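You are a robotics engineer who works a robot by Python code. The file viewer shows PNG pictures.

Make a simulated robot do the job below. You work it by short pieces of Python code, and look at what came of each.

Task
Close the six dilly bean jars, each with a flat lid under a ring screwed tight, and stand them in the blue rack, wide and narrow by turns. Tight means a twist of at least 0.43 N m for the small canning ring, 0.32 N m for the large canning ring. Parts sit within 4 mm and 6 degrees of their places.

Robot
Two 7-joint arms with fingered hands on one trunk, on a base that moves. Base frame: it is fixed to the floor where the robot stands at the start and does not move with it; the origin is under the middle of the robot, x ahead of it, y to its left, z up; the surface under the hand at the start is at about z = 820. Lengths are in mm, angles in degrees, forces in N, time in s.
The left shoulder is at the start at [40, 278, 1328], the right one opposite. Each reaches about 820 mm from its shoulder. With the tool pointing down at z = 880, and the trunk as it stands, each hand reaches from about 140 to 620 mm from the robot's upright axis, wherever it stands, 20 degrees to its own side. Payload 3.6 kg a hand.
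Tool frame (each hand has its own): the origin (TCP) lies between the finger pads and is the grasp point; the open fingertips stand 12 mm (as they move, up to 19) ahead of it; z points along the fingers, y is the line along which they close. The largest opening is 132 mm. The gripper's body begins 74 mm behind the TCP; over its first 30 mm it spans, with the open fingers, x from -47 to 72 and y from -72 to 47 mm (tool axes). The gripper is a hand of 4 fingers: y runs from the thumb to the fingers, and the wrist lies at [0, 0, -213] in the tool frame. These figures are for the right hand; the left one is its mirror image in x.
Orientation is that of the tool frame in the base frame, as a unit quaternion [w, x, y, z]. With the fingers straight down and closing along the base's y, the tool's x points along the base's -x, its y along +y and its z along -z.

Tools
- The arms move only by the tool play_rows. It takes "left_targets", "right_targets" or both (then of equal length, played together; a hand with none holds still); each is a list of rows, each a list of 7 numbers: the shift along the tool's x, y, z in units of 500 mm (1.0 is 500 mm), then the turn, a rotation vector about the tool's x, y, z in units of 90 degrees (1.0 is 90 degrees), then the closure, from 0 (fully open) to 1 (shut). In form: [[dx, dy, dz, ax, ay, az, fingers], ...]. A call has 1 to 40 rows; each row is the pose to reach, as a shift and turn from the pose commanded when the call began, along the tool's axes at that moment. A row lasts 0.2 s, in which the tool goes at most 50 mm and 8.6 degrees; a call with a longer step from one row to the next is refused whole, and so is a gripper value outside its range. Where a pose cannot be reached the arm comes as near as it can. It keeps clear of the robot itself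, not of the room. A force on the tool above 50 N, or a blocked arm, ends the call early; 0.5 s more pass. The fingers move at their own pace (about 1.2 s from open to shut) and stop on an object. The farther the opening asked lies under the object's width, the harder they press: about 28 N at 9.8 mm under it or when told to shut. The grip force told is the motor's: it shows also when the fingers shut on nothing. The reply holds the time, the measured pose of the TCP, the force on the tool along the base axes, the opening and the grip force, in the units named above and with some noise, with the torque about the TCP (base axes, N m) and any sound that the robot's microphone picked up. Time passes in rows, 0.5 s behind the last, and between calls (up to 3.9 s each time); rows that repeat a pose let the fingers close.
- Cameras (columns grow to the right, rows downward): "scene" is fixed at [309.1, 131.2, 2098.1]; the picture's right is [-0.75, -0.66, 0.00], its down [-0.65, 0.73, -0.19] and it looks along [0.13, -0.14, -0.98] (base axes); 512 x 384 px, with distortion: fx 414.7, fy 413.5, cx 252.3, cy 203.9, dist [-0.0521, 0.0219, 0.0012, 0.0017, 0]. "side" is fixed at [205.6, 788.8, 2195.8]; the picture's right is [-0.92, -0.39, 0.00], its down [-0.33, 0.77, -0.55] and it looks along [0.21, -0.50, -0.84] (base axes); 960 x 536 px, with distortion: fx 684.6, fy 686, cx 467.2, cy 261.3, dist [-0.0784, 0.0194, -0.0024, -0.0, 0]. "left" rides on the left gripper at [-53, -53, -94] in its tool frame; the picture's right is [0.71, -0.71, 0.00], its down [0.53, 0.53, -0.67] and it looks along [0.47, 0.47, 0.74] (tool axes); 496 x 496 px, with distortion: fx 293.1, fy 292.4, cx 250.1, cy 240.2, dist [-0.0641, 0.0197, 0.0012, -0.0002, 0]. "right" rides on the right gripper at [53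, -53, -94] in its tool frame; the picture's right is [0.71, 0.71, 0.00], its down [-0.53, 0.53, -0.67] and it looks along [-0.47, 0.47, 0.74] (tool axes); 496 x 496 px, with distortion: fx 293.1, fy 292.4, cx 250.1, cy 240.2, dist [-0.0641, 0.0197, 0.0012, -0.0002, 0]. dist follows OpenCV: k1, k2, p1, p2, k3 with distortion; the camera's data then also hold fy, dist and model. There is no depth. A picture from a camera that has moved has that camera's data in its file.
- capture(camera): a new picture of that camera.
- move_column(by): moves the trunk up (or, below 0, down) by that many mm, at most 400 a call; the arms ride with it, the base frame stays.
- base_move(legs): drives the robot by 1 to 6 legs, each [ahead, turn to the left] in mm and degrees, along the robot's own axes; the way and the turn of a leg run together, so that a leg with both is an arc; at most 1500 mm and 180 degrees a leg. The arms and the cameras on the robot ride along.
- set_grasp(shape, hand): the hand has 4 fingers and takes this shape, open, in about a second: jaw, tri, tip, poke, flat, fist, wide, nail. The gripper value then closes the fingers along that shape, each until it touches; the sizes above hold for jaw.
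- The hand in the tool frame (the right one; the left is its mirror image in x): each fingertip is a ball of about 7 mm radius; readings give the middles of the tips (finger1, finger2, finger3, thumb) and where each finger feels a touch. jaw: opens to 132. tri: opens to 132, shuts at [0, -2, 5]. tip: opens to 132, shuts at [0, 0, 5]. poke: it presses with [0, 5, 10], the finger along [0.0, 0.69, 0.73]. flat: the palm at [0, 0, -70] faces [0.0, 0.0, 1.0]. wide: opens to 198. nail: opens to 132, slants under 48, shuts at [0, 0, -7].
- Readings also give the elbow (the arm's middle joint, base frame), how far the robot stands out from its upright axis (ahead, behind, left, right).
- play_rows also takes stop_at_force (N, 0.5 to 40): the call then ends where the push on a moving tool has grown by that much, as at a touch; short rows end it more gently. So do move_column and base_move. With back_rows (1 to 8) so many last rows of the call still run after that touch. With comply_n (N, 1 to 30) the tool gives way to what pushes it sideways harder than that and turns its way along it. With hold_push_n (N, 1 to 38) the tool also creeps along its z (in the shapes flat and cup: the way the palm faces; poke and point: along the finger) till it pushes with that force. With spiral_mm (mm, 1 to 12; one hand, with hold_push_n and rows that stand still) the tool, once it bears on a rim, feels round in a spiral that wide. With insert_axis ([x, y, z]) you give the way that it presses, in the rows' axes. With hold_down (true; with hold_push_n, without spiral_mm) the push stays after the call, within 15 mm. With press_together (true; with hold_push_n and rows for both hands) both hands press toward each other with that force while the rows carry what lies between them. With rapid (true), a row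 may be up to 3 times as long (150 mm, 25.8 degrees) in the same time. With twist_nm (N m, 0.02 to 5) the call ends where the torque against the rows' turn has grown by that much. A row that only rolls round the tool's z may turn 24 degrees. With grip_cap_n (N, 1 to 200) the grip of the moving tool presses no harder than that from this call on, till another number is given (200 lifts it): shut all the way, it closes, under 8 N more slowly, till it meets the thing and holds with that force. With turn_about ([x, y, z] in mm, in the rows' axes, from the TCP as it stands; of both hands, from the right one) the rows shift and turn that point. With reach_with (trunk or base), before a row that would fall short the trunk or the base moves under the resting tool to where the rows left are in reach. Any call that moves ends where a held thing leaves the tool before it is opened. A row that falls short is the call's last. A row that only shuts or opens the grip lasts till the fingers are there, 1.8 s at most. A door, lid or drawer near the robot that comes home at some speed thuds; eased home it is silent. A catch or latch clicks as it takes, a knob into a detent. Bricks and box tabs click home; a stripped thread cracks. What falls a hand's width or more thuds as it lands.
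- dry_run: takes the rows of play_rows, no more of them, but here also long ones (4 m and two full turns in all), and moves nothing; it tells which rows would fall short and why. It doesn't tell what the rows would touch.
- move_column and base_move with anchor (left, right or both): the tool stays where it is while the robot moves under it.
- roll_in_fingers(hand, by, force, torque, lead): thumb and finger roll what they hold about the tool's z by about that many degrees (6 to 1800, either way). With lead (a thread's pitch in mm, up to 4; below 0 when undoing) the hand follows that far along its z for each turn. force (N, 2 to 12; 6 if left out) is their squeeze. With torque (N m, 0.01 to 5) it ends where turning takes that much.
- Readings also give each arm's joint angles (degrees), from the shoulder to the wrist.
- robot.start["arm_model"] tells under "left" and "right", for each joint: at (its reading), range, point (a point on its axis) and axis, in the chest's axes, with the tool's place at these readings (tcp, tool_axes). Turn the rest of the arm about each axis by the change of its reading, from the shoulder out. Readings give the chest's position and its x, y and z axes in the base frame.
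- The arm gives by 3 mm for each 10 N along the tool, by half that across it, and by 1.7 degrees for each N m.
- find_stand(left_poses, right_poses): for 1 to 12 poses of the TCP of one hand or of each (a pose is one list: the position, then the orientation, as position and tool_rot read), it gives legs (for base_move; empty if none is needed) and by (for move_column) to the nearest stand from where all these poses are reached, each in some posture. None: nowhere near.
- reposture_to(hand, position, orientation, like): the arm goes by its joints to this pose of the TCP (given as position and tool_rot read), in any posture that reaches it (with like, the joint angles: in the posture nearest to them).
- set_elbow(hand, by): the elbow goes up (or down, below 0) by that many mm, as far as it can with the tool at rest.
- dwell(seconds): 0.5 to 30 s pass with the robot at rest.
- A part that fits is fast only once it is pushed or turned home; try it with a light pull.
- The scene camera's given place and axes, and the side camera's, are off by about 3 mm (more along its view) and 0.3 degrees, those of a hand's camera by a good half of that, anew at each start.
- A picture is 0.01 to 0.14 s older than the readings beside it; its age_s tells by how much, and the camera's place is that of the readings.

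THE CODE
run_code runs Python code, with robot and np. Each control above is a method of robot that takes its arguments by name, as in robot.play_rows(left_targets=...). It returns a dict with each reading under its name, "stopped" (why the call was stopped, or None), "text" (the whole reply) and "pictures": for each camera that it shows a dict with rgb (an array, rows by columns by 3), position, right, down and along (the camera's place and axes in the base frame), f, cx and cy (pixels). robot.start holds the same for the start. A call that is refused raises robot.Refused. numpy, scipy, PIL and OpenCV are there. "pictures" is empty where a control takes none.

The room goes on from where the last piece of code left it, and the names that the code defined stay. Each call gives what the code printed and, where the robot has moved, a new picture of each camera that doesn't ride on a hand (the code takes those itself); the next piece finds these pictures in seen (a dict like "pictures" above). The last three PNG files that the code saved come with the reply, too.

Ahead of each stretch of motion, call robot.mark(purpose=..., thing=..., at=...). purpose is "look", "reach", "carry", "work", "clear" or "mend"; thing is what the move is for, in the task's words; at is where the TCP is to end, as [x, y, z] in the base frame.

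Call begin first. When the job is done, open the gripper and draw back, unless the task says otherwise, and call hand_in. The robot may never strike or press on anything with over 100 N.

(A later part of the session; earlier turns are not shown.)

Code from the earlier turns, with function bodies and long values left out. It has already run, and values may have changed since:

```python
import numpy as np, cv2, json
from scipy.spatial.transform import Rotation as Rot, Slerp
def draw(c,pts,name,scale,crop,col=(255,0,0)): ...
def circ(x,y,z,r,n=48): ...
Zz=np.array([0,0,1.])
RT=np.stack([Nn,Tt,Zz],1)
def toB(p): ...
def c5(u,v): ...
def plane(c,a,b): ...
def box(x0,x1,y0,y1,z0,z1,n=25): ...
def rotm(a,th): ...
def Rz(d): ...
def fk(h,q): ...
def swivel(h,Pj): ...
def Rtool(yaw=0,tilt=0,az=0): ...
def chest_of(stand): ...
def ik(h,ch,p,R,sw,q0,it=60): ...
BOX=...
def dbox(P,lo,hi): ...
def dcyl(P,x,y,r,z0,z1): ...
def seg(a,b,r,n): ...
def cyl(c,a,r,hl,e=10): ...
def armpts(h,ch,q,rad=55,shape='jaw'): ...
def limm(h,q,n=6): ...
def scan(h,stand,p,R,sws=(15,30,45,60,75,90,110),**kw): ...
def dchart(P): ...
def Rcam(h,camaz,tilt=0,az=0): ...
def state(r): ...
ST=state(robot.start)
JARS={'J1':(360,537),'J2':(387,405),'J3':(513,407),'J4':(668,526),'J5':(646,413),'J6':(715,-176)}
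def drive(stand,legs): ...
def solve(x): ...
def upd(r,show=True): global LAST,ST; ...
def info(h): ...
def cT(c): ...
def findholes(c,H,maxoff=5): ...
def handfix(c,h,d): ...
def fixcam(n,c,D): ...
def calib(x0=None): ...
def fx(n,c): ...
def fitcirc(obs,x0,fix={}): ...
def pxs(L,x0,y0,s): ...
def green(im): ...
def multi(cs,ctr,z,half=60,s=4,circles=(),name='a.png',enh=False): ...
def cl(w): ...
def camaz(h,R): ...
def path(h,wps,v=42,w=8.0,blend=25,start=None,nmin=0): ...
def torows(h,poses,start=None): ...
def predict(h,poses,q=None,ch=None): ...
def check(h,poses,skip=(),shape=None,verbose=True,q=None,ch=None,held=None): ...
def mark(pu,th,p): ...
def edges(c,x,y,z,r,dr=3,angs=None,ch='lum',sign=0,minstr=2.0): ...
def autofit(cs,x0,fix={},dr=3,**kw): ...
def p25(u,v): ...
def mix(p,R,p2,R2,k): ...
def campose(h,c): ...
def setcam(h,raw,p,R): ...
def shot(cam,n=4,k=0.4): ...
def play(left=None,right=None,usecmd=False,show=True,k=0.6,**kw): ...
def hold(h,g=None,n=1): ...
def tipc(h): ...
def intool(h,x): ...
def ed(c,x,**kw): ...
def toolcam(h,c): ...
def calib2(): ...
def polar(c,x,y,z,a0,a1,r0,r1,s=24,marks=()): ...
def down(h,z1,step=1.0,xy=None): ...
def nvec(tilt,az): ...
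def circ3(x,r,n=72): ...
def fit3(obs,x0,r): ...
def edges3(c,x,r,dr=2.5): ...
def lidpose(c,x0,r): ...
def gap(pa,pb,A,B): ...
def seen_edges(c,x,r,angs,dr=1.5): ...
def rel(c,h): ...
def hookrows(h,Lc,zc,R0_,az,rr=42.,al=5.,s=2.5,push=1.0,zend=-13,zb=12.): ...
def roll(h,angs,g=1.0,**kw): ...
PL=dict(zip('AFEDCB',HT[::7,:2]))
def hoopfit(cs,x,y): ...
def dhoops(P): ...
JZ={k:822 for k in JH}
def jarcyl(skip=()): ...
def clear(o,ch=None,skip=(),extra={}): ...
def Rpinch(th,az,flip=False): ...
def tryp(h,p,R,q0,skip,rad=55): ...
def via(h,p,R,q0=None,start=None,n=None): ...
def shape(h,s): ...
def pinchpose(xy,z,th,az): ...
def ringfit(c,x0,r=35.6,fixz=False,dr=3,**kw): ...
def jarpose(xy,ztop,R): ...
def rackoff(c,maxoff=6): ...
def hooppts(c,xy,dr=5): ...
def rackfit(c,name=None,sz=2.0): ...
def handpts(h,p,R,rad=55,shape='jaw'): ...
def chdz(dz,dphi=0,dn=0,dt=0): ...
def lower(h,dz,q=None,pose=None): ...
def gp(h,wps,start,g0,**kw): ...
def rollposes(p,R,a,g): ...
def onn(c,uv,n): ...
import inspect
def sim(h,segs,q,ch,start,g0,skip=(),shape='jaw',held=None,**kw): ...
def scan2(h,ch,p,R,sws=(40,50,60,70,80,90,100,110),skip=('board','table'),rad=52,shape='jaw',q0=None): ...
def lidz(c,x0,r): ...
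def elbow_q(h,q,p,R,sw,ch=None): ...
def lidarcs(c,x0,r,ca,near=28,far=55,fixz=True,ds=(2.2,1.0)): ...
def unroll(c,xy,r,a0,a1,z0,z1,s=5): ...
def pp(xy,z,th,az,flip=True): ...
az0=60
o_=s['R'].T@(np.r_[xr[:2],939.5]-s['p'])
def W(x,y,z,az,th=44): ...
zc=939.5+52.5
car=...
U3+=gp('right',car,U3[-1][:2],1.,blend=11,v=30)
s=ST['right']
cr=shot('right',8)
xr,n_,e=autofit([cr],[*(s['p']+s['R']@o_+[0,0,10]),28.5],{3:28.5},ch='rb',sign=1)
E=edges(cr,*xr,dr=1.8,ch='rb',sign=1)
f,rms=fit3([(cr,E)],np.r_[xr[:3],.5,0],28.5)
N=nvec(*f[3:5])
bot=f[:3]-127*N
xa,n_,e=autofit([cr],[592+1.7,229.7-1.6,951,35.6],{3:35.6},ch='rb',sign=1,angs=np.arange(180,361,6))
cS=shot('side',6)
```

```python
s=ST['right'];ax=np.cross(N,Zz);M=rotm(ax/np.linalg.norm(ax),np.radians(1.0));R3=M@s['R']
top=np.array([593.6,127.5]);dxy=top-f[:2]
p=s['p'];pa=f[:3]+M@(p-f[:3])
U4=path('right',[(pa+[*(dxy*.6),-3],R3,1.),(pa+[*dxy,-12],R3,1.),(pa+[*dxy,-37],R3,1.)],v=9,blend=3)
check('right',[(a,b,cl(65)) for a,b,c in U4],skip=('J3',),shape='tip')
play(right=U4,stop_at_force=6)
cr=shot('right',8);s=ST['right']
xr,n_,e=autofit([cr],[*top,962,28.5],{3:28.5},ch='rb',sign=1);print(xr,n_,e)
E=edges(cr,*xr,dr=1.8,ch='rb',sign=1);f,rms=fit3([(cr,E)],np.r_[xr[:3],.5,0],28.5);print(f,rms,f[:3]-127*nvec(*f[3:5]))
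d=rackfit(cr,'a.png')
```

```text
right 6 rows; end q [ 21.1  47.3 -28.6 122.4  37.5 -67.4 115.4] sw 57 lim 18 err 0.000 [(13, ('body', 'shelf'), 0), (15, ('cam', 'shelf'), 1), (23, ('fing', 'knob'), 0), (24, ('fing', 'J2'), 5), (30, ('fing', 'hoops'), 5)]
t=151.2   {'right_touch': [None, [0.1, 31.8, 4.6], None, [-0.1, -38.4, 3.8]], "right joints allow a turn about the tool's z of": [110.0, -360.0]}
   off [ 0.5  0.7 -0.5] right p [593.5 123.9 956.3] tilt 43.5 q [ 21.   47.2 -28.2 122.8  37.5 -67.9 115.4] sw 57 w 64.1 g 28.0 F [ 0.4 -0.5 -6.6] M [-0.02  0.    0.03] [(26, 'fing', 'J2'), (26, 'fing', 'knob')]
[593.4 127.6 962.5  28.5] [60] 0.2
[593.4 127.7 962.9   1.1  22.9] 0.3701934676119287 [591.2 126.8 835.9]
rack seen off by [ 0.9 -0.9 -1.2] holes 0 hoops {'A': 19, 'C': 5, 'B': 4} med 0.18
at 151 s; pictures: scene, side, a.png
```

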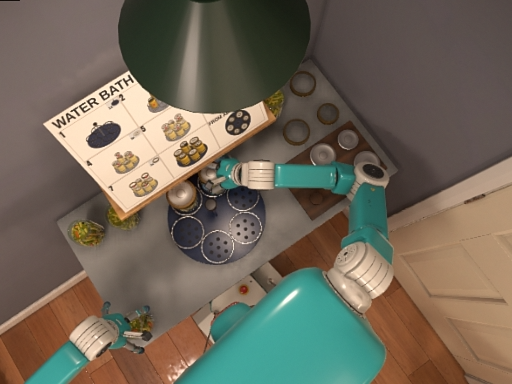

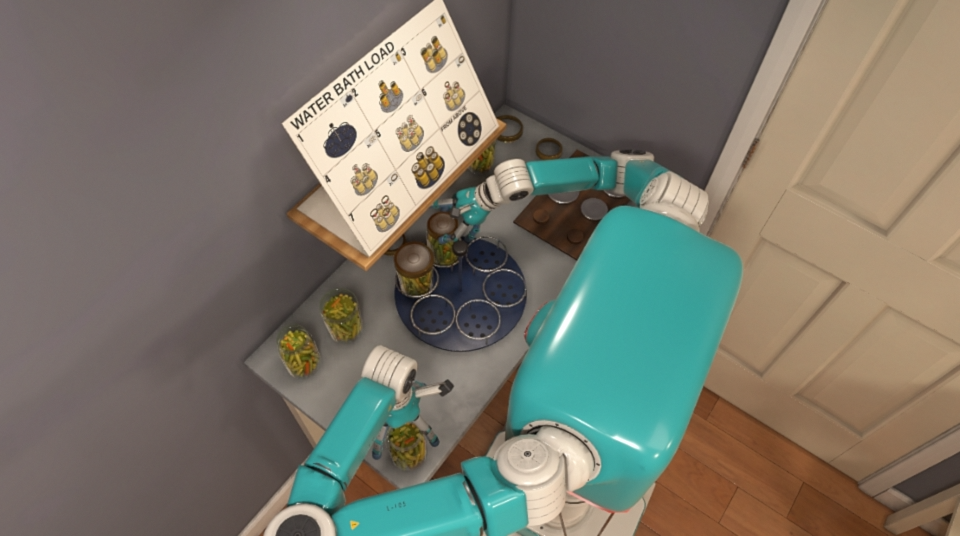

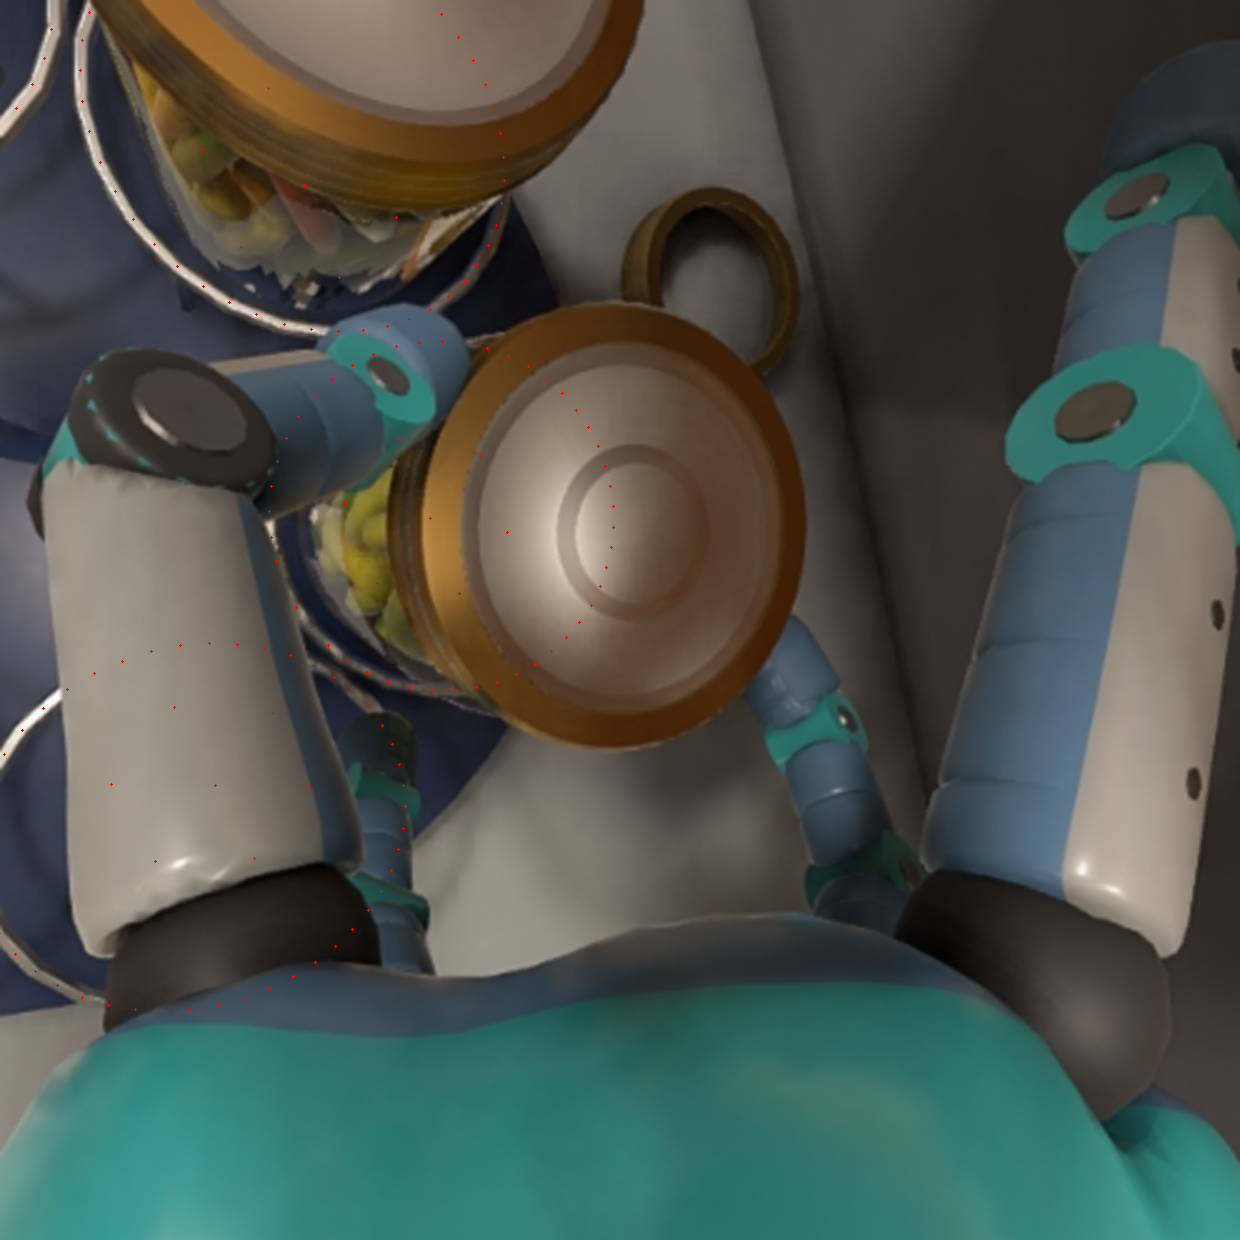

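```python
xb,n_,e=autofit([cr],[721,171.5,838.5,28.3],{2:838.5,3:28.3},ch='rb',sign=1,angs=np.arange(-30,190,6));print('back ring',xb,n_,e)
s=ST['right']
play(right=down('right',944,1.3,xy=s['p'][:2]+[.6,.6]),stop_at_force=6)
cr=shot('right',8);s=ST['right']
xr,n_,e=autofit([cr],[*top,956,28.5],{3:28.5},ch='rb',sign=1);print(xr,n_,e)
```

```text
back ring [721.2 170.3 838.5  28.3] [36] 0.5
t=153.8 STOP: stopped in row 9 (right hand): the force on the tool changed by as much as was asked; the commanded pose now lies on the row's line, as far along as the tool got {'right_touch': [None, [0.4, 31.9, 4.6], None, [0.1, -38.1, 4.6]], "right joints allow a turn about the tool's z of": [110.0, -360.0], 'stopped in row 9 (right hand)': "the force on the tool changed by as much as was asked; the commanded pose now lies on the row's line, as far along as the tool got"}
   off [-0.8  0.   5.6] right p [593.  124.3 950.5] tilt 43.5 q [ 20.5  46.7 -28.6 122.1  36.8 -67.1 115. ] sw 56 w 64.1 g 28.4 F [-0.7  0.1 -2.9] M [-0.04 -0.01  0.03] [(24, 'fing', 'J2'), (25, 'fing', 'hoops')]
[592.6 128.4 957.3  28.5] [60] 0.0
at 154 s; pictures: scene, side
```

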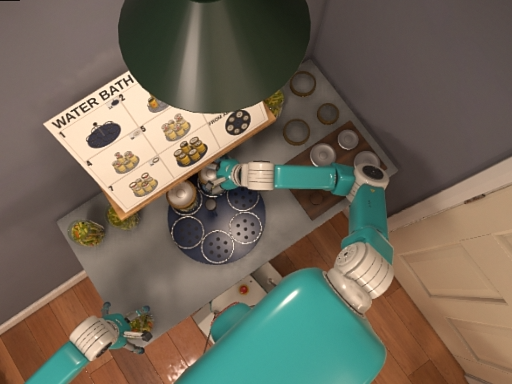

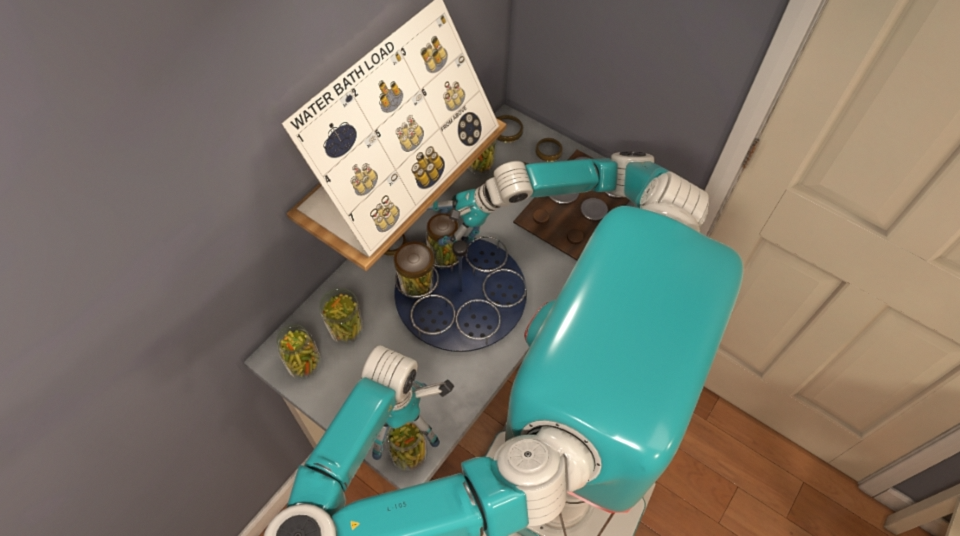

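```python
s=ST['right'];p=s['p']-[0,0,1.0]
mark('clear','dilly bean jar',p-60*s['R'][:,2])
play(right=[(p,s['R'],1.),(p,s['R'],cl(72)),(p,s['R'],cl(86))])
cr=shot('right',8);s=ST['right']
xr,n_,e=autofit([cr],[*top,956,28.5],{3:28.5},ch='rb',sign=1);print(xr,n_,e)
d=rackfit(cr,'a.png');print('off place',xr[:2]-d[:2]-PL['B'])
JARS['J3']=tuple(PL['B']);JZ['J3']=830
```

```text
t=155.6   {'left_mean force': [-0.01, 0.04, -0.14], 'right_mean force': [0.02, 0.16, 0.12], "right joints allow a turn about the tool's z of": [110.0, -360.0]}
   off [ 1.4 -0.  -1.6] right p [593.4 124.3 948.7] tilt 43.5 q [ 20.4  46.5 -28.7 121.7  36.7 -66.7 114.8] sw 56 w 85.3 g 0.1 F [0.2 0.3 0.1] M [-0.02 -0.    0.  ] [(17, 'fing', 'J2'), (21, 'fing', 'hoops')]
[592.9 128.6 956.8  28.5] [60] 0.2
rack seen off by [ 0.6 -0.9 -1.4] holes 0 hoops {'A': 16, 'C': 9} med 0.14
off place [-0.1  0.5]
at 156 s; pictures: scene, side, a.png
```

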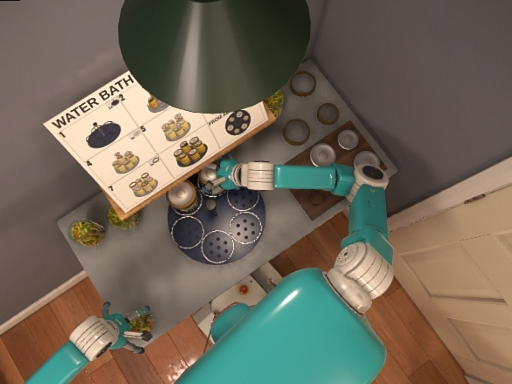

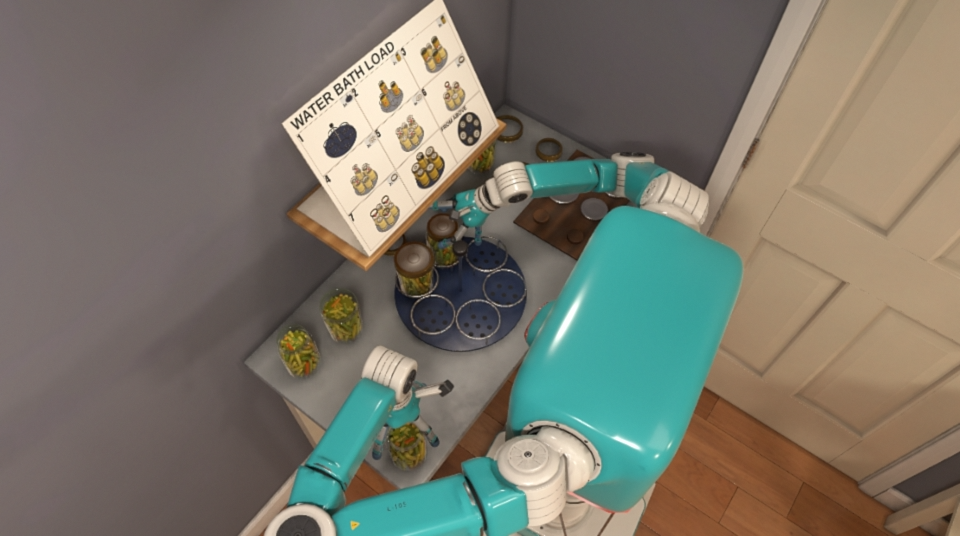

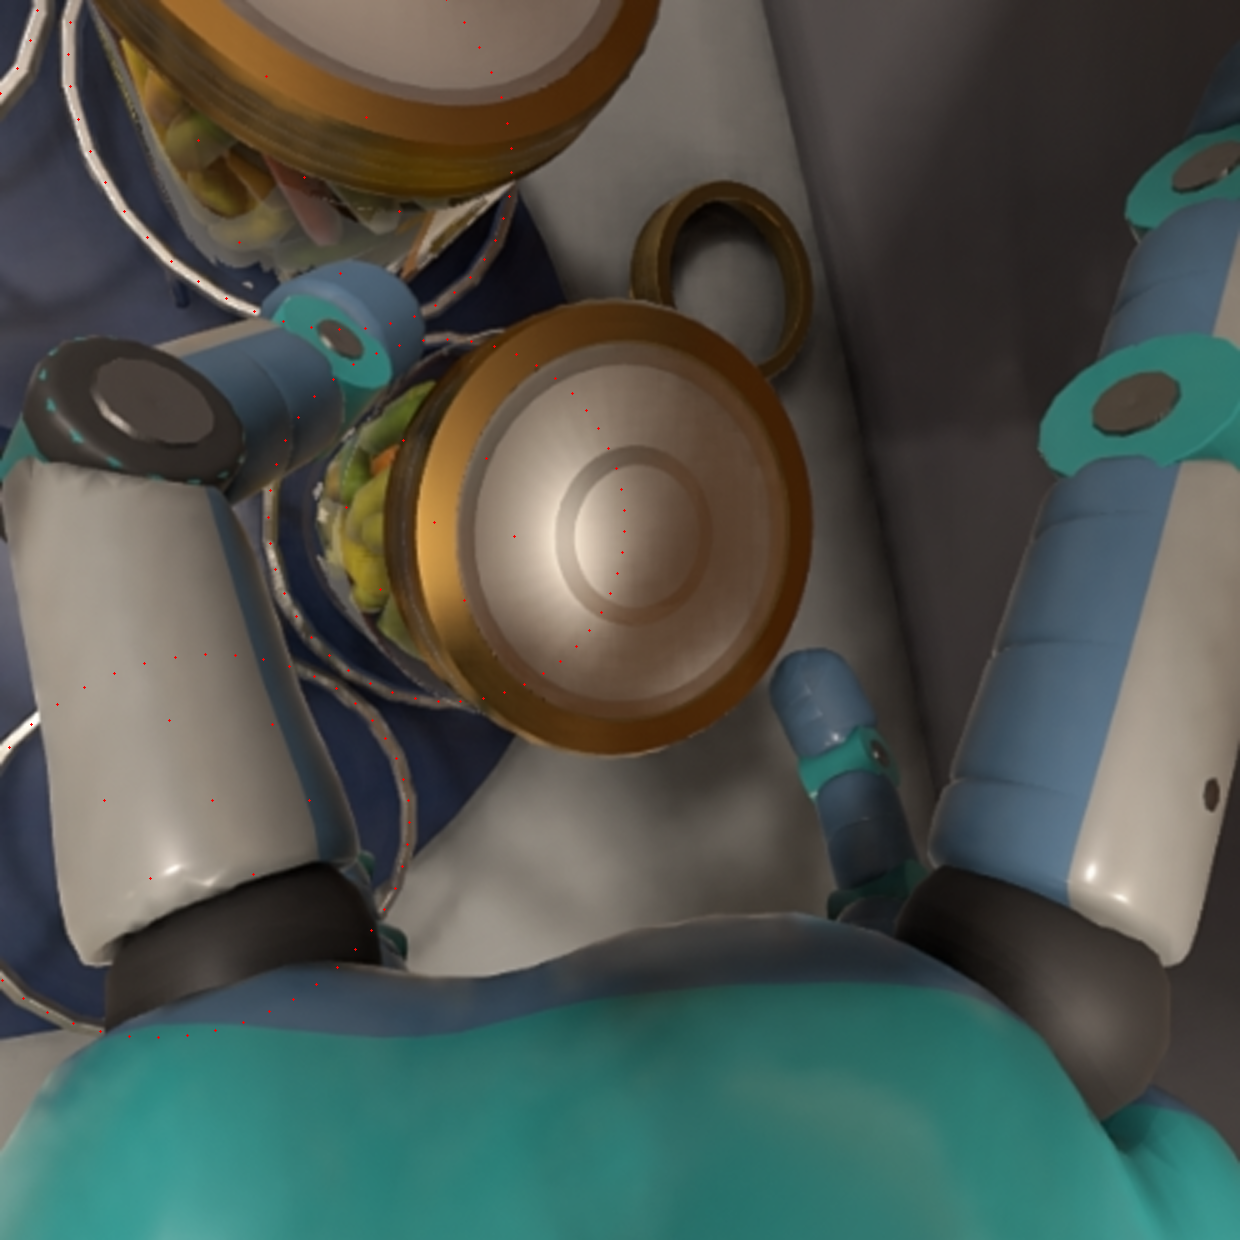

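```python
s=ST['right'];Rr=Rcam('right',180)
V1=path('right',[(s['p']-50*s['R'][:,2]+[-3,-3,-3],s['R'],None),([505,30,1005],Rcam('right',105,35,35),None),([440,-110,960],Rcam('right',145,12,35),None),([377.7,-203.2,900],Rr,None)],blend=14,v=38)
B=check('right',V1)
print(np.array([np.r_[x,swivel('right',fk('right',x)[2])] for x,_ in B]).round()[::2])
cL=shot('left',6);ca=camaz('left',ST['left']['R'])
x1,n_,e=autofit([cL],[360.5,547.7,944.5,28.5],{2:944.5,3:28.5},ch='gr',sign=-1,angs=np.arange(ca-50,ca+51,4));print(x1,n_,e,ST['left']['p'])
RJ1=Rcam('left',-130)
L1=path('left',[(np.r_[x1[:2],975],RJ1,cl(100)),(np.r_[x1[:2],941.5],RJ1,cl(86))],v=12,blend=5);A=check('left',L1,skip=('J1',))
sim('right',[([377.7,-203.2,846],Rr,cl(80))],B[-1][0],ST['ch'],V1[-1][:2],0.,skip=('board','table'));
```

```text
right 17 rows; end q [-29.5 115.3 -17.9 123.5  86.1 -36.5  -7.9] sw 140 lim 5 err 0.000 [(-1, ('fing', 'J3'), 0), (18, ('fing', 'knob'), 0), (28, ('fing', 'J2'), 0), (29, ('elbow', 'wallR'), 9), (29, ('fing', 'post'), 0)]
[[ 19.  48. -27. 124.  38. -68. 115.  57.]
 [ 16.  59. -22. 134.  47. -69. 111.  66.]
 [ 11.  72. -18. 139.  56. -67.  99.  77.]
 [  3.  85. -13. 138.  68. -60.  80.  90.]
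 [ -6.  96. -11. 135.  77. -54.  60. 103.]
 [-17. 106.  -8. 132.  83. -48.  42. 116.]
 [-25. 117. -12. 129.  88. -37.  21. 133.]
 [-27. 117. -17. 125.  88. -36.   2. 138.]
 [-29. 115. -18. 124.  86. -37.  -8. 140.]]
[360.6 547.2 944.5  28.5] [25] 0.4 [ 363.   543.5 1001.4]
left 7 rows; end q [  67.1   64.4  -81.3  134.3 -105.9   77.6  -98. ] sw 97 lim 7 err 0.000 [(107, ('fing', 'table'), 6), (114, ('cam', 'chest'), 3), (132, ('fing', 'chest'), 0), (143, ('cam', 'head'), 0), (154, ('body', 'chest'), 2)]
right 4 rows; end q [-23.5  92.6 -17.4 118.4  71.9 -53.1  -9.4] sw 118 lim 21 err 0.000 [(24, ('elbow', 'wallR'), 2), (26, ('upper', 'wallR'), 3), (30, ('fore0', 'wallR'), 3), (58, ('fore', 'wallR'), 3), (123, ('fing', 'rL589'), 1)]
at 156 s; pictures: none, as the robot has not moved
```

```python
c_,Rc=ST['ch']
for x,_ in B[::2]: print((c_+Rc@fk('right',x)[2][3]).round(),end=' ')
cS=shot('side',6);cC=shot('scene',6)
def wallgrid(t): return np.array([[n,t,z] for n in np.arange(0,500,100) for z in np.arange(0,1500,15)]+[[n,t,z] for n in np.arange(0,500,8) for z in (0,500,1000,1250)])
draw(cS,wallgrid(-391),'a.png',2.5,(560,0,960,420));draw(cC,wallgrid(-391),'b.png',4,(300,100,512,340))
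```

```text
[ 302. -197. 1041.] [ 282. -241. 1083.] [ 258. -279. 1141.] [ 231. -301. 1202.] [ 215. -305. 1258.] [ 214. -296. 1312.] [ 229. -277. 1356.] [ 228. -279. 1353.] [ 225. -282. 1346.]
at 156 s; pictures: a.png, b.png
```

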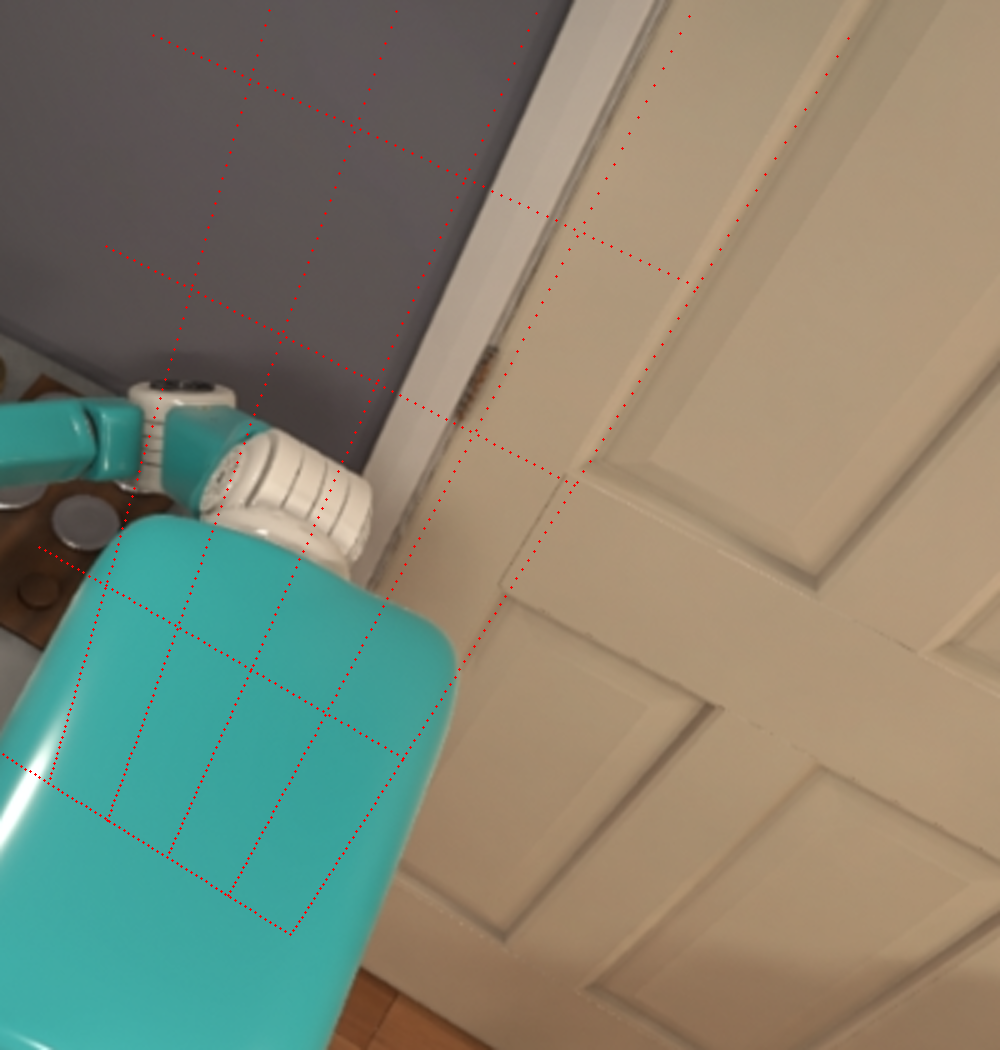

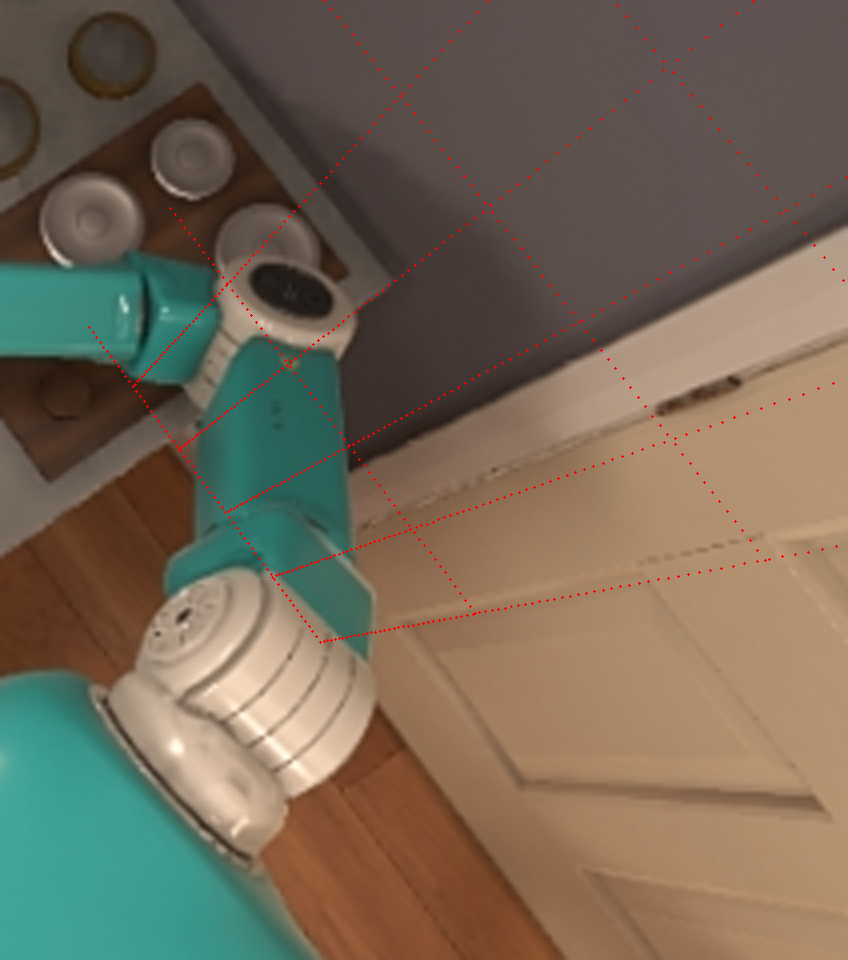

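```python
BOX['casing']=([115,-400,0],[190,-370,2200])
for mid in([[505,30,1005],[440,-110,960]],[[520,20,1000],[480,-130,945]],[[520,10,985],[470,-140,915]]):
    V1=path('right',[(s['p']-50*s['R'][:,2]+[-3,-3,-3],s['R'],None),(mid[0],Rcam('right',105,28,35),None),(mid[1],Rcam('right',145,5,35),None),([377.7,-203.2,893],Rr,None)],blend=14,v=38)
    B=check('right',V1,skip=('J3',))
    sim('right',[([377.7,-203.2,846],Rr,cl(80))],B[-1][0],ST['ch'],V1[-1][:2],0.,skip=('board','table'));
```

```text
right 17 rows; end q [-24.4 111.4 -21.4 123.2  83.3 -39.9  -7.6] sw 136 lim 7 err 0.000 [(11, ('elbow', 'casing'), 11), (18, ('fing', 'knob'), 0), (20, ('upper', 'casing'), 11), (24, ('fore0', 'casing'), 11), (28, ('fing', 'J2'), 0)]
right 4 rows; end q [-20.1  95.3 -22.7 118.6  72.6 -50.2  -8.2] sw 122 lim 22 err 0.000 [(4, ('elbow', 'casing'), 2), (8, ('upper', 'casing'), 3), (12, ('fore0', 'casing'), 3), (24, ('elbow', 'wallR'), 2), (28, ('upper', 'wallR'), 3)]
right 17 rows; end q [-20.7 111.3 -25.1 123.5  83.2 -40.   -7.5] sw 136 lim 10 err 0.000 [(8, ('elbow', 'casing'), 13), (18, ('fing', 'knob'), 0), (19, ('upper', 'casing'), 13), (23, ('fore0', 'casing'), 13), (28, ('elbow', 'wallR'), 13)]
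right 4 rows; end q [-17.7  96.7 -26.1 118.8  73.  -48.7  -7.5] sw 124 lim 21 err 0.000 [(4, ('elbow', 'casing'), 3), (9, ('upper', 'casing'), 3), (13, ('fore0', 'casing'), 3), (24, ('elbow', 'wallR'), 3), (29, ('upper', 'wallR'), 3)]
right 17 rows; end q [-18.  111.3 -27.8 123.6  83.  -40.1  -7.5] sw 136 lim 11 err 0.000 [(7, ('elbow', 'casing'), 13), (18, ('fing', 'knob'), 0), (18, ('upper', 'casing'), 12), (22, ('fore0', 'casing'), 12), (27, ('elbow', 'wallR'), 13)]
right 4 rows; end q [-15.8  97.6 -28.7 118.9  73.2 -47.7  -7.1] sw 125 lim 21 err 0.000 [(5, ('elbow', 'casing'), 3), (10, ('upper', 'casing'), 3), (14, ('fore0', 'casing'), 3), (25, ('elbow', 'wallR'), 3), (30, ('upper', 'wallR'), 3)]
at 156 s; pictures: none, as the robot has not moved
```

```python
T={'S2':(378,-203,846),'S2h':(378,-203,895),'L3':(375,-308,846),'L3h':(375,-308,895),'S3':(472,-305,846),'S3h':(472,-305,895),'L2':(474,-209,846),'L2h':(474,-209,895),'S586':(586,-310,836),'mid1':(440,-100,930),'mid2':(430,0,960),'pass':(412,180,985),'W2h':(470,420,990)}
for k,p in T.items(): print(k,scan2('right',ST['ch'],np.array(p,float),Rcam('right',200),sws=(40,50,60,70,80,90,100,120,140),skip=('board',)))
```

```text
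S2 40:128(elb-casin)L6=3 50:96(elb-casin) 60:68(elb-casin) 70:44(elb-casin) 80:23(elb-casin) 90:11(elb-casin) 100:5(elb-casin) 120:5(elb-casin) 140:25(elb-casin)
S2h 40:110(elb-casin)L6=-3 50:80(elb-casin)L6=2 60:54(elb-casin) 70:33(elb-casin) 80:16(elb-casin) 90:6(elb-casin) 100:4(elb-casin) 120:4(elb-casin) 140:25(elb-casin)
L3 40:37(wri-wallR) 50:39(wri-wallR) 60:41(wri-wallR) 70:27(for-casin) 80:14(for-casin) 90:4(for-casin) 100:-4(for-casin) 120:-0(for-casin) 140:7(elb-casin)
L3h 40:38(wri-wallR)L6=0 50:40(wri-wallR) 60:32(for-casin) 70:19(for-casin) 80:7(for-casin) 90:-1(for-casin) 100:-7(for-casin) 120:0(for-casin) 140:15(elb-casin)L1=-43
S3 40:42(wri-wallR) 50:44(wri-wallR) 60:46(wri-wallR) 70:31(elb-casin) 80:20(elb-casin) 90:16(elb-casin) 100:18(upp-casin) 120:20(elb-casin) 140:33(for-wallR)
S3h 40:43(wri-wallR)L6=4 50:45(wri-wallR) 60:35(elb-casin) 70:22(elb-casin) 80:13(elb-casin) 90:11(elb-casin) 100:11(upp-casin) 120:13(elb-casin) 140:36(for-wallR)
L2 40:107(elb-casin) 50:79(elb-casin) 60:55(elb-casin) 70:37(elb-casin) 80:26(elb-casin) 90:28(upp-casin) 100:27(elb-casin) 120:38(elb-wallR) 140:58(elb-wallR)
L2h 40:95(elb-casin)L6=0 50:67(elb-casin)L6=5 60:44(elb-casin) 70:27(elb-casin) 80:20(elb-casin) 90:18(elb-casin) 100:18(elb-casin) 120:31(elb-casin) 140:61(elb-wallR)L3=1
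S586 40:35(wri-wallR) 50:37(wri-wallR) 60:38(wri-wallR) 70:39(wri-wallR) 80:39(wri-wallR) 90:40(wri-wallR) 100:40(wri-wallR) 120:40(wri-wallR) 140:37(wri-wallR)
mid1 40:90(wri-shelf)L6=-9 50:74(elb-casin)L6=-2 60:50(elb-casin)L6=5 70:34(elb-casin) 80:31(elb-casin) 90:32(upp-casin) 100:32(elb-casin) 120:48(elb-wallR) 140:84(wri-shelf)L3=-9
mid2 40:98(wri-shelf)L6=-14 50:99(wri-shelf)L6=-6 60:93(elb-wallR)L6=1 70:77(elb-wallR) 80:71(elb-wallR) 90:72(upp-wallR) 100:71(elb-wallR) 120:94(elb-wallR) 140:103(wri-shelf)L3=0
pass 40:119(for-shelf)L6=-16 50:100(for-shelf)L6=-8 60:85(for-shelf)L6=0 70:75(for-shelf) 80:74(for-shelf) 90:81(elb-shelf) 100:103(elb-shelf) 120:116(wri-head) 140:117(wri-head)
W2h 40:76(upp-knob)L6=0 50:70(for-shelf)L6=5 60:62(for-shelf) 70:60(for-shelf) 80:66(for-shelf) 90:78(for-shelf) 100:83(wri-shelf) 120:82(wri-shelf) 140:82(wri-shelf)
at 156 s; pictures: none, as the robot has not moved
```

```python
def jsim(h,q0,q1,shape='jaw',rad=55,skip=(),ch=None,n=14):
    ch=ch or ST['ch'];best={};P=[]
    for i,t in enumerate(np.linspace(0,1,n)):
        q=np.array(q0)+t*(np.array(q1)-q0);P.append(ch[0]+ch[1]@fk(h,q)[0])
        for d,k,nm in clear(armpts(h,ch,q,rad,shape),ch,skip=skip,extra=jarcyl(skip))[:6]:
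            if (k,nm) not in best or d<best[k,nm][0]: best[k,nm]=(d,i)
    print('jsim',sorted((round(v[0]),k,v[1]) for k,v in best.items())[:5]);print(np.array(P)[::2].round().tolist())
def iksw(h,p,R,sw,q0,ch=None):
    ch=ch or ST['ch'];c_,Rc=ch;p0,R0,Pj,_=fk(h,q0);p0=c_+Rc@p0;R0=Rc@R0;s0=swivel(h,Pj);rv=Rot.from_matrix(R@R0.T).as_rotvec();q=np.array(q0,float)
    for t in np.linspace(0,1,12)[1:]: q,ok=ik(h,ch,p0+t*(np.array(p)-p0),Rot.from_rotvec(rv*t).as_matrix()@R0,s0+t*(sw-s0),q)
    assert ok;return q
s=ST['right']
V1=path('right',[(s['p']-50*s['R'][:,2]+[-3,-3,-3],s['R'],None),([515,45,1000],Rcam('right',97,38,35),None)],blend=10,v=30)
B=check('right',V1,skip=('J3',))
q1=iksw('right',[377.7,-203.2,895],Rr,62,B[-1][0]);print(q1)
jsim('right',B[-1][0],q1,'tip',50)
sim('right',[([377.7,-203.2,846],Rr,cl(80))],q1,ST['ch'],(np.array([377.7,-203.2,895]),Rr),0.,skip=('board','table'));
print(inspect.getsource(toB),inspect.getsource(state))
```

```text
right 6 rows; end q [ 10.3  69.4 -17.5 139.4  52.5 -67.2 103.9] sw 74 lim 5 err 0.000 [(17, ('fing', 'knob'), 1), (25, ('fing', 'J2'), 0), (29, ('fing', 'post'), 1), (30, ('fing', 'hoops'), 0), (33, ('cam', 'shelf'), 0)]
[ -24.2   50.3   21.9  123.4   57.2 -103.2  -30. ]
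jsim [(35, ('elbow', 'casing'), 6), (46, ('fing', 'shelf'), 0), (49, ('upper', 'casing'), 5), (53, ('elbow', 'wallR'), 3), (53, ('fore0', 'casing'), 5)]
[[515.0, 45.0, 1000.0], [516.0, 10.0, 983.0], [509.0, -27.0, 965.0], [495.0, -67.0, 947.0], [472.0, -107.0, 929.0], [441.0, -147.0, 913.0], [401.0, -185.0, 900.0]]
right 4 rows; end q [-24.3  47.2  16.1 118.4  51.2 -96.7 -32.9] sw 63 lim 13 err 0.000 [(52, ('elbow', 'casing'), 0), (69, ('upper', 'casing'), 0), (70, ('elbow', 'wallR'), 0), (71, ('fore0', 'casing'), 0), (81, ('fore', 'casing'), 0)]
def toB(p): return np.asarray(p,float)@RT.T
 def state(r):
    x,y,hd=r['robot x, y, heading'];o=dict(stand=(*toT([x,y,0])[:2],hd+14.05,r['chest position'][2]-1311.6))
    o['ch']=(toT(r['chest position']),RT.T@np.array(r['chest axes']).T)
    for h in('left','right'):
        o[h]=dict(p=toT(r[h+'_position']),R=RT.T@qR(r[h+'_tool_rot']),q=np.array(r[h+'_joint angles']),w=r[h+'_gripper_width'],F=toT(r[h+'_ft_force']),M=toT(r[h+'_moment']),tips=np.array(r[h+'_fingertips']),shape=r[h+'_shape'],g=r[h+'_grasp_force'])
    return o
at 156 s; pictures: none, as the robot has not moved
```

```python
def repost(h,p,R,like):
    qq=Rot.from_matrix(RT@R).as_quat();before=ST
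    r=upd(robot.reposture_to(hand=h,position=[float(v) for v in toB(p)],orientation=[float(qq[3]),*map(float,qq[:3])],like=[float(v) for v in like]))
    s=ST[h]
    if np.linalg.norm(s['p']-p)<4: s['p'],s['R']=mix(np.array(p,float),R,s['p'],s['R'],.6)
    info(h);return r
mark('reach','flat lid',[377.7,-203.2,846])
play(left=L1,right=V1)
q1=iksw('right',[377.7,-203.2,895],Rr,62,ST['right']['q'])
repost('right',np.array([377.7,-203.2,895]),Rr,q1)
shape('right','jaw')
cr=shot('right');x,n_,e=autofit([cr],[377.7,-203.2,840.8,33.6],{2:840.8},ch='rb',sign=1);print(x,n_,e)
draw(cr,circ(*x),'a.png',2,(0,0,496,496))
cL=shot('left',6);ca=camaz('left',ST['left']['R'])
x1,n_,e=autofit([cL],[360.5,547.5,944.5,28.5],{2:944.5,3:28.5},ch='gr',sign=-1,angs=np.arange(ca-50,ca+51,4));print(x1,n_,e,ST['left']['p'])
draw(cL,circ(*x1),'b.png',2,(0,0,496,496))
```

```text
t=158.2   {"left joints allow a turn about the tool's z of": [70.0, -280.0], "right joints allow a turn about the tool's z of": [110.0, -310.0]}
   off [ 0.5 -1.  -0.1] left p [360.9 546.6 941.4] tilt 0.1 q [  66.7   64.4  -80.9  134.7 -106.1   78.   -98. ] sw 97 w 85.8 g 0.1 F [ 0.3 -0.3  0.3] M [ 0.    0.03 -0.02] [(0, 'fing', 'J1'), (62, 'body', 'J1')]
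   off [ 1.4 -0.3  0. ] right p [ 515.8   44.8 1000. ] tilt 38.0 q [  9.8  68.6 -16.7 139.7  52.4 -68.  103.7] sw 73 w 85.3 g 0.1 F [-0.6 -0.   0.1] M [-0.   -0.02  0.  ] [(47, 'fing', 'shelf'), (55, 'elbow', 'wallR')]
t=161.4   {}
right p [ 377.1 -203.5  894.3] tilt 0.2 q [ -25.3   51.4   21.8  123.8   58.1 -101.7  -29.3] sw 64 w 85.3 g 0.0 F [-0.2 -0.5  0.1] M [ 0.    0.03 -0.01] [(47, 'elbow', 'casing'), (56, 'fing', 'board')]
t=162.3   {}
right p [ 377.  -203.6  894.2] tilt 0.2 q [ -25.2   51.4   21.8  123.8   58.1 -101.7  -29.2] sw 64 w 130.8 g 0.0 F [-0.2  0.9  0.4] M [-0.03 -0.02  0.05] [(47, 'elbow', 'casing'), (56, 'fing', 'board')]
[[ 72.5   0.5   5. ]
 [  0.2  72.2   5.7]
 [-74.5  -0.4   4.6]
 [  0.4 -71.6   5.7]]
[ 377.  -204.1  840.8   33.5] [60] 0.2
[361.3 546.8 944.5  28.5] [25] 0.2 [360.7 546.4 941. ]
at 162 s; pictures: scene, side, a.png, b.png
```

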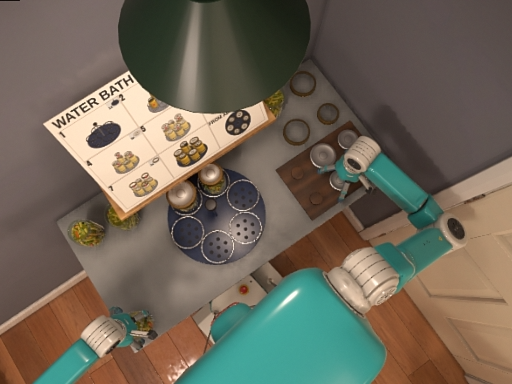

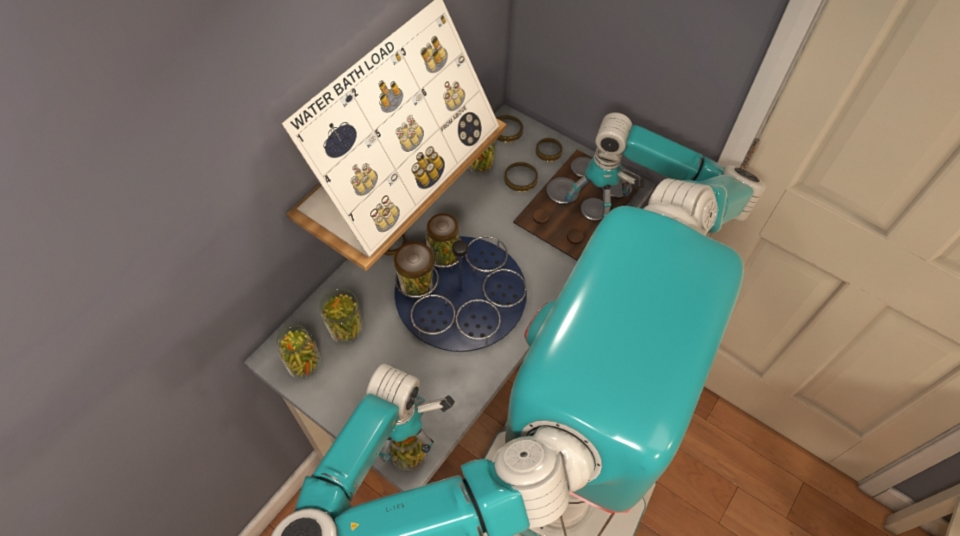

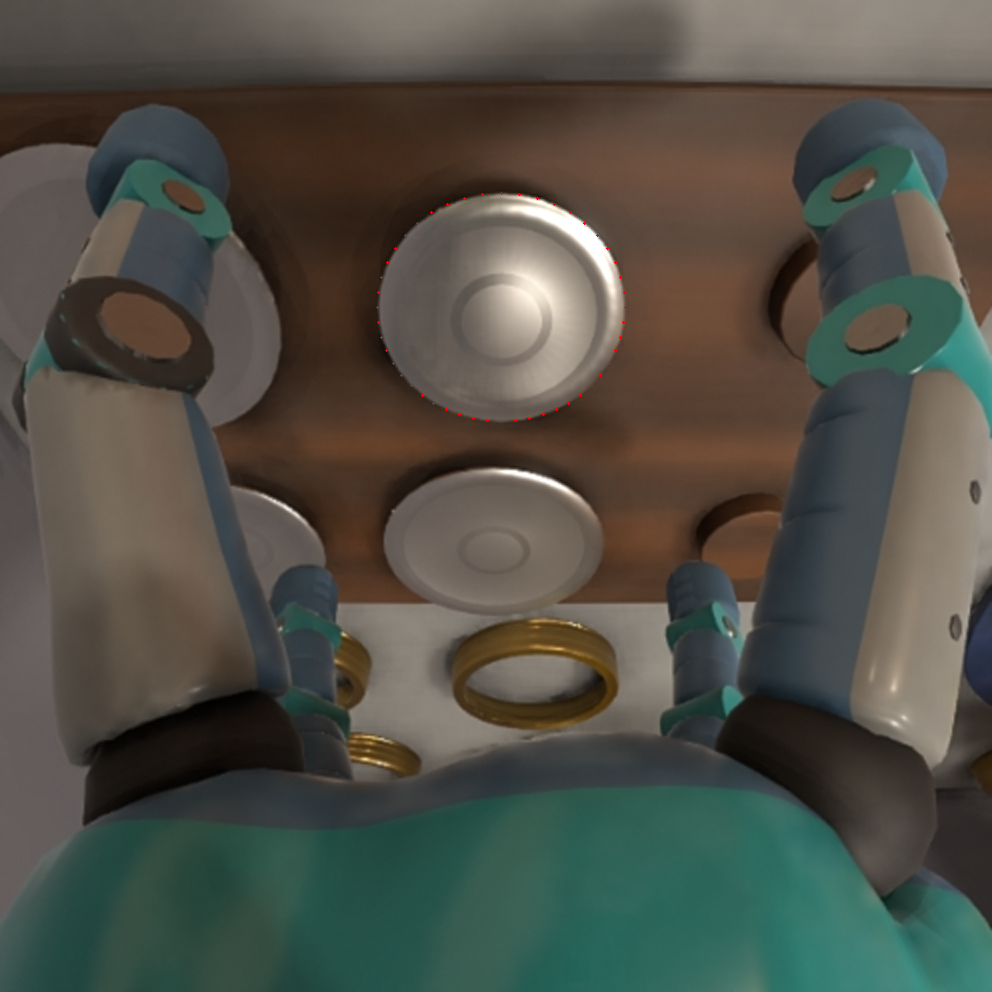

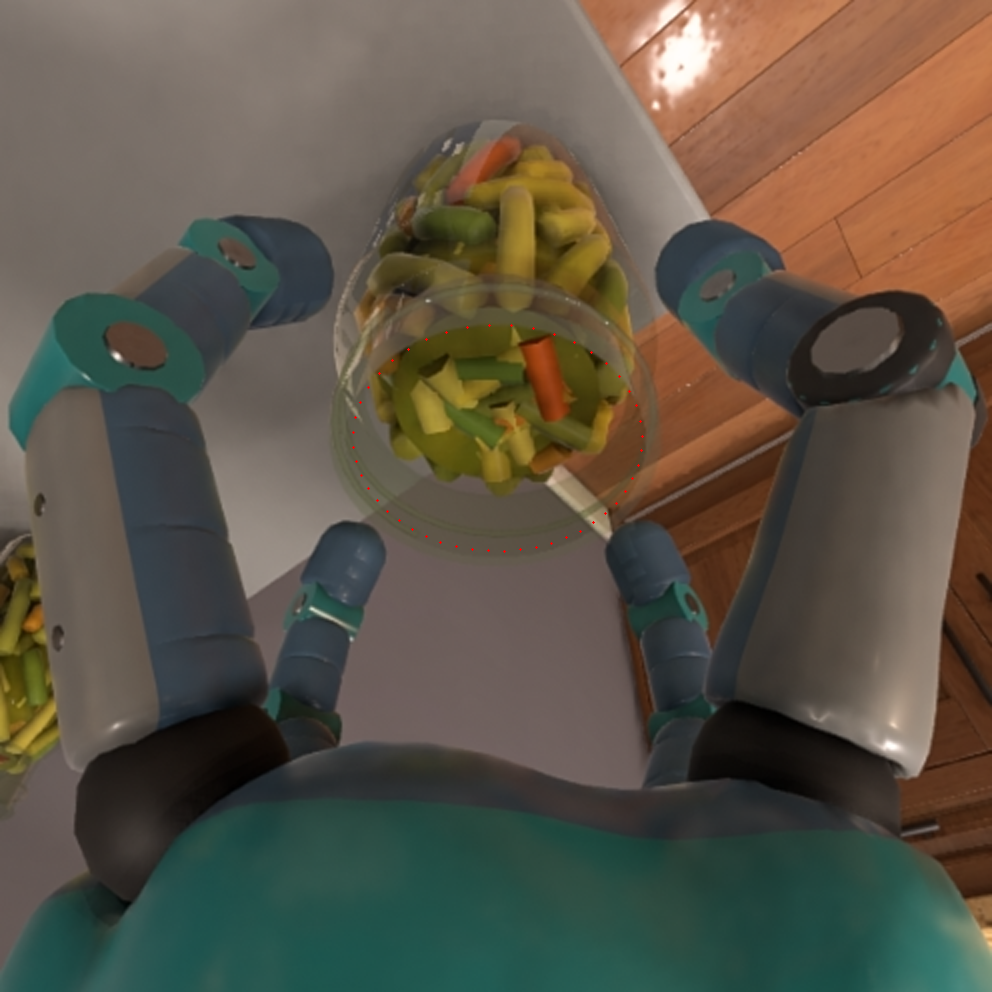

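```python
pg=np.array([377.0,-204.1,846.2]);pL=np.r_[x1[:2],941.]
R1=path('right',[(pg+[0,0,22],Rr,cl(86)),(pg,Rr,cl(80))],v=13,blend=4);check('right',R1,skip=('board','table'))
mark('reach','flat lid',pg)
play(right=R1,left=[(pL,RJ1,cl(76)),(pL,RJ1,1.),(pL,RJ1,1.)])
print(LAST.get('left_touch'))
cr=shot('right');x=lidz(cr,[377,-204.1,840.8],33.6);print(x,intool('right',x),tipc('right'))
draw(cr,circ(*x),'a.png',4,(130,90,380,310))
```

```text
right 6 rows; end q [-24.8  48.5  15.6 118.3  52.1 -95.6 -32.2] sw 64 lim 14 err 0.000 [(48, ('elbow', 'casing'), 0), (64, ('upper', 'casing'), 0), (66, ('elbow', 'wallR'), 0), (67, ('fore0', 'casing'), 0), (77, ('fore', 'casing'), 0)]
t=164.1   {'left_touch': [[-33.2, -0.1, 5.5], [0.4, 29.3, 4.4], [28.9, 0.2, 5.5], [-0.4, -33.2, 4.9]], "left joints allow a turn about the tool's z of": [80.0, -280.0], "right joints allow a turn about the tool's z of": [220.0, -160.0]}
   off [-1.7  1.6 -0.3] left p [360.3 547.8 940.8] tilt 0.1 q [  66.6   64.5  -80.9  134.7 -106.1   78.   -97.6] sw 97 w 58.5 g 27.8 F [-1.3 -0.9  0.1] M [-0.01  0.05  0.05] [(-14, 'fing', 'J1'), (62, 'body', 'J1')]
   off [ 2.2 -0.8  0.3] right p [ 378.3 -204.6  846.4] tilt 0.2 q [-25.3  50.5  15.  118.4  53.9 -94.5 -30.9] sw 67 w 81.3 g 1.8 F [ 0.7  0.5 -0.9] M [-0.01  0.01  0.02] [(10, 'fing', 'board'), (15, 'fing', 'table')]
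[[-33.2, -0.1, 5.5], [0.4, 29.3, 4.4], [28.9, 0.2, 5.5], [-0.4, -33.2, 4.9]]
[ 378.  -204.6  840.3   33.6] [0.1 0.3 6.2] [-0.6 -0.5 47.   5.2]
at 164 s; pictures: scene, side, a.png
```

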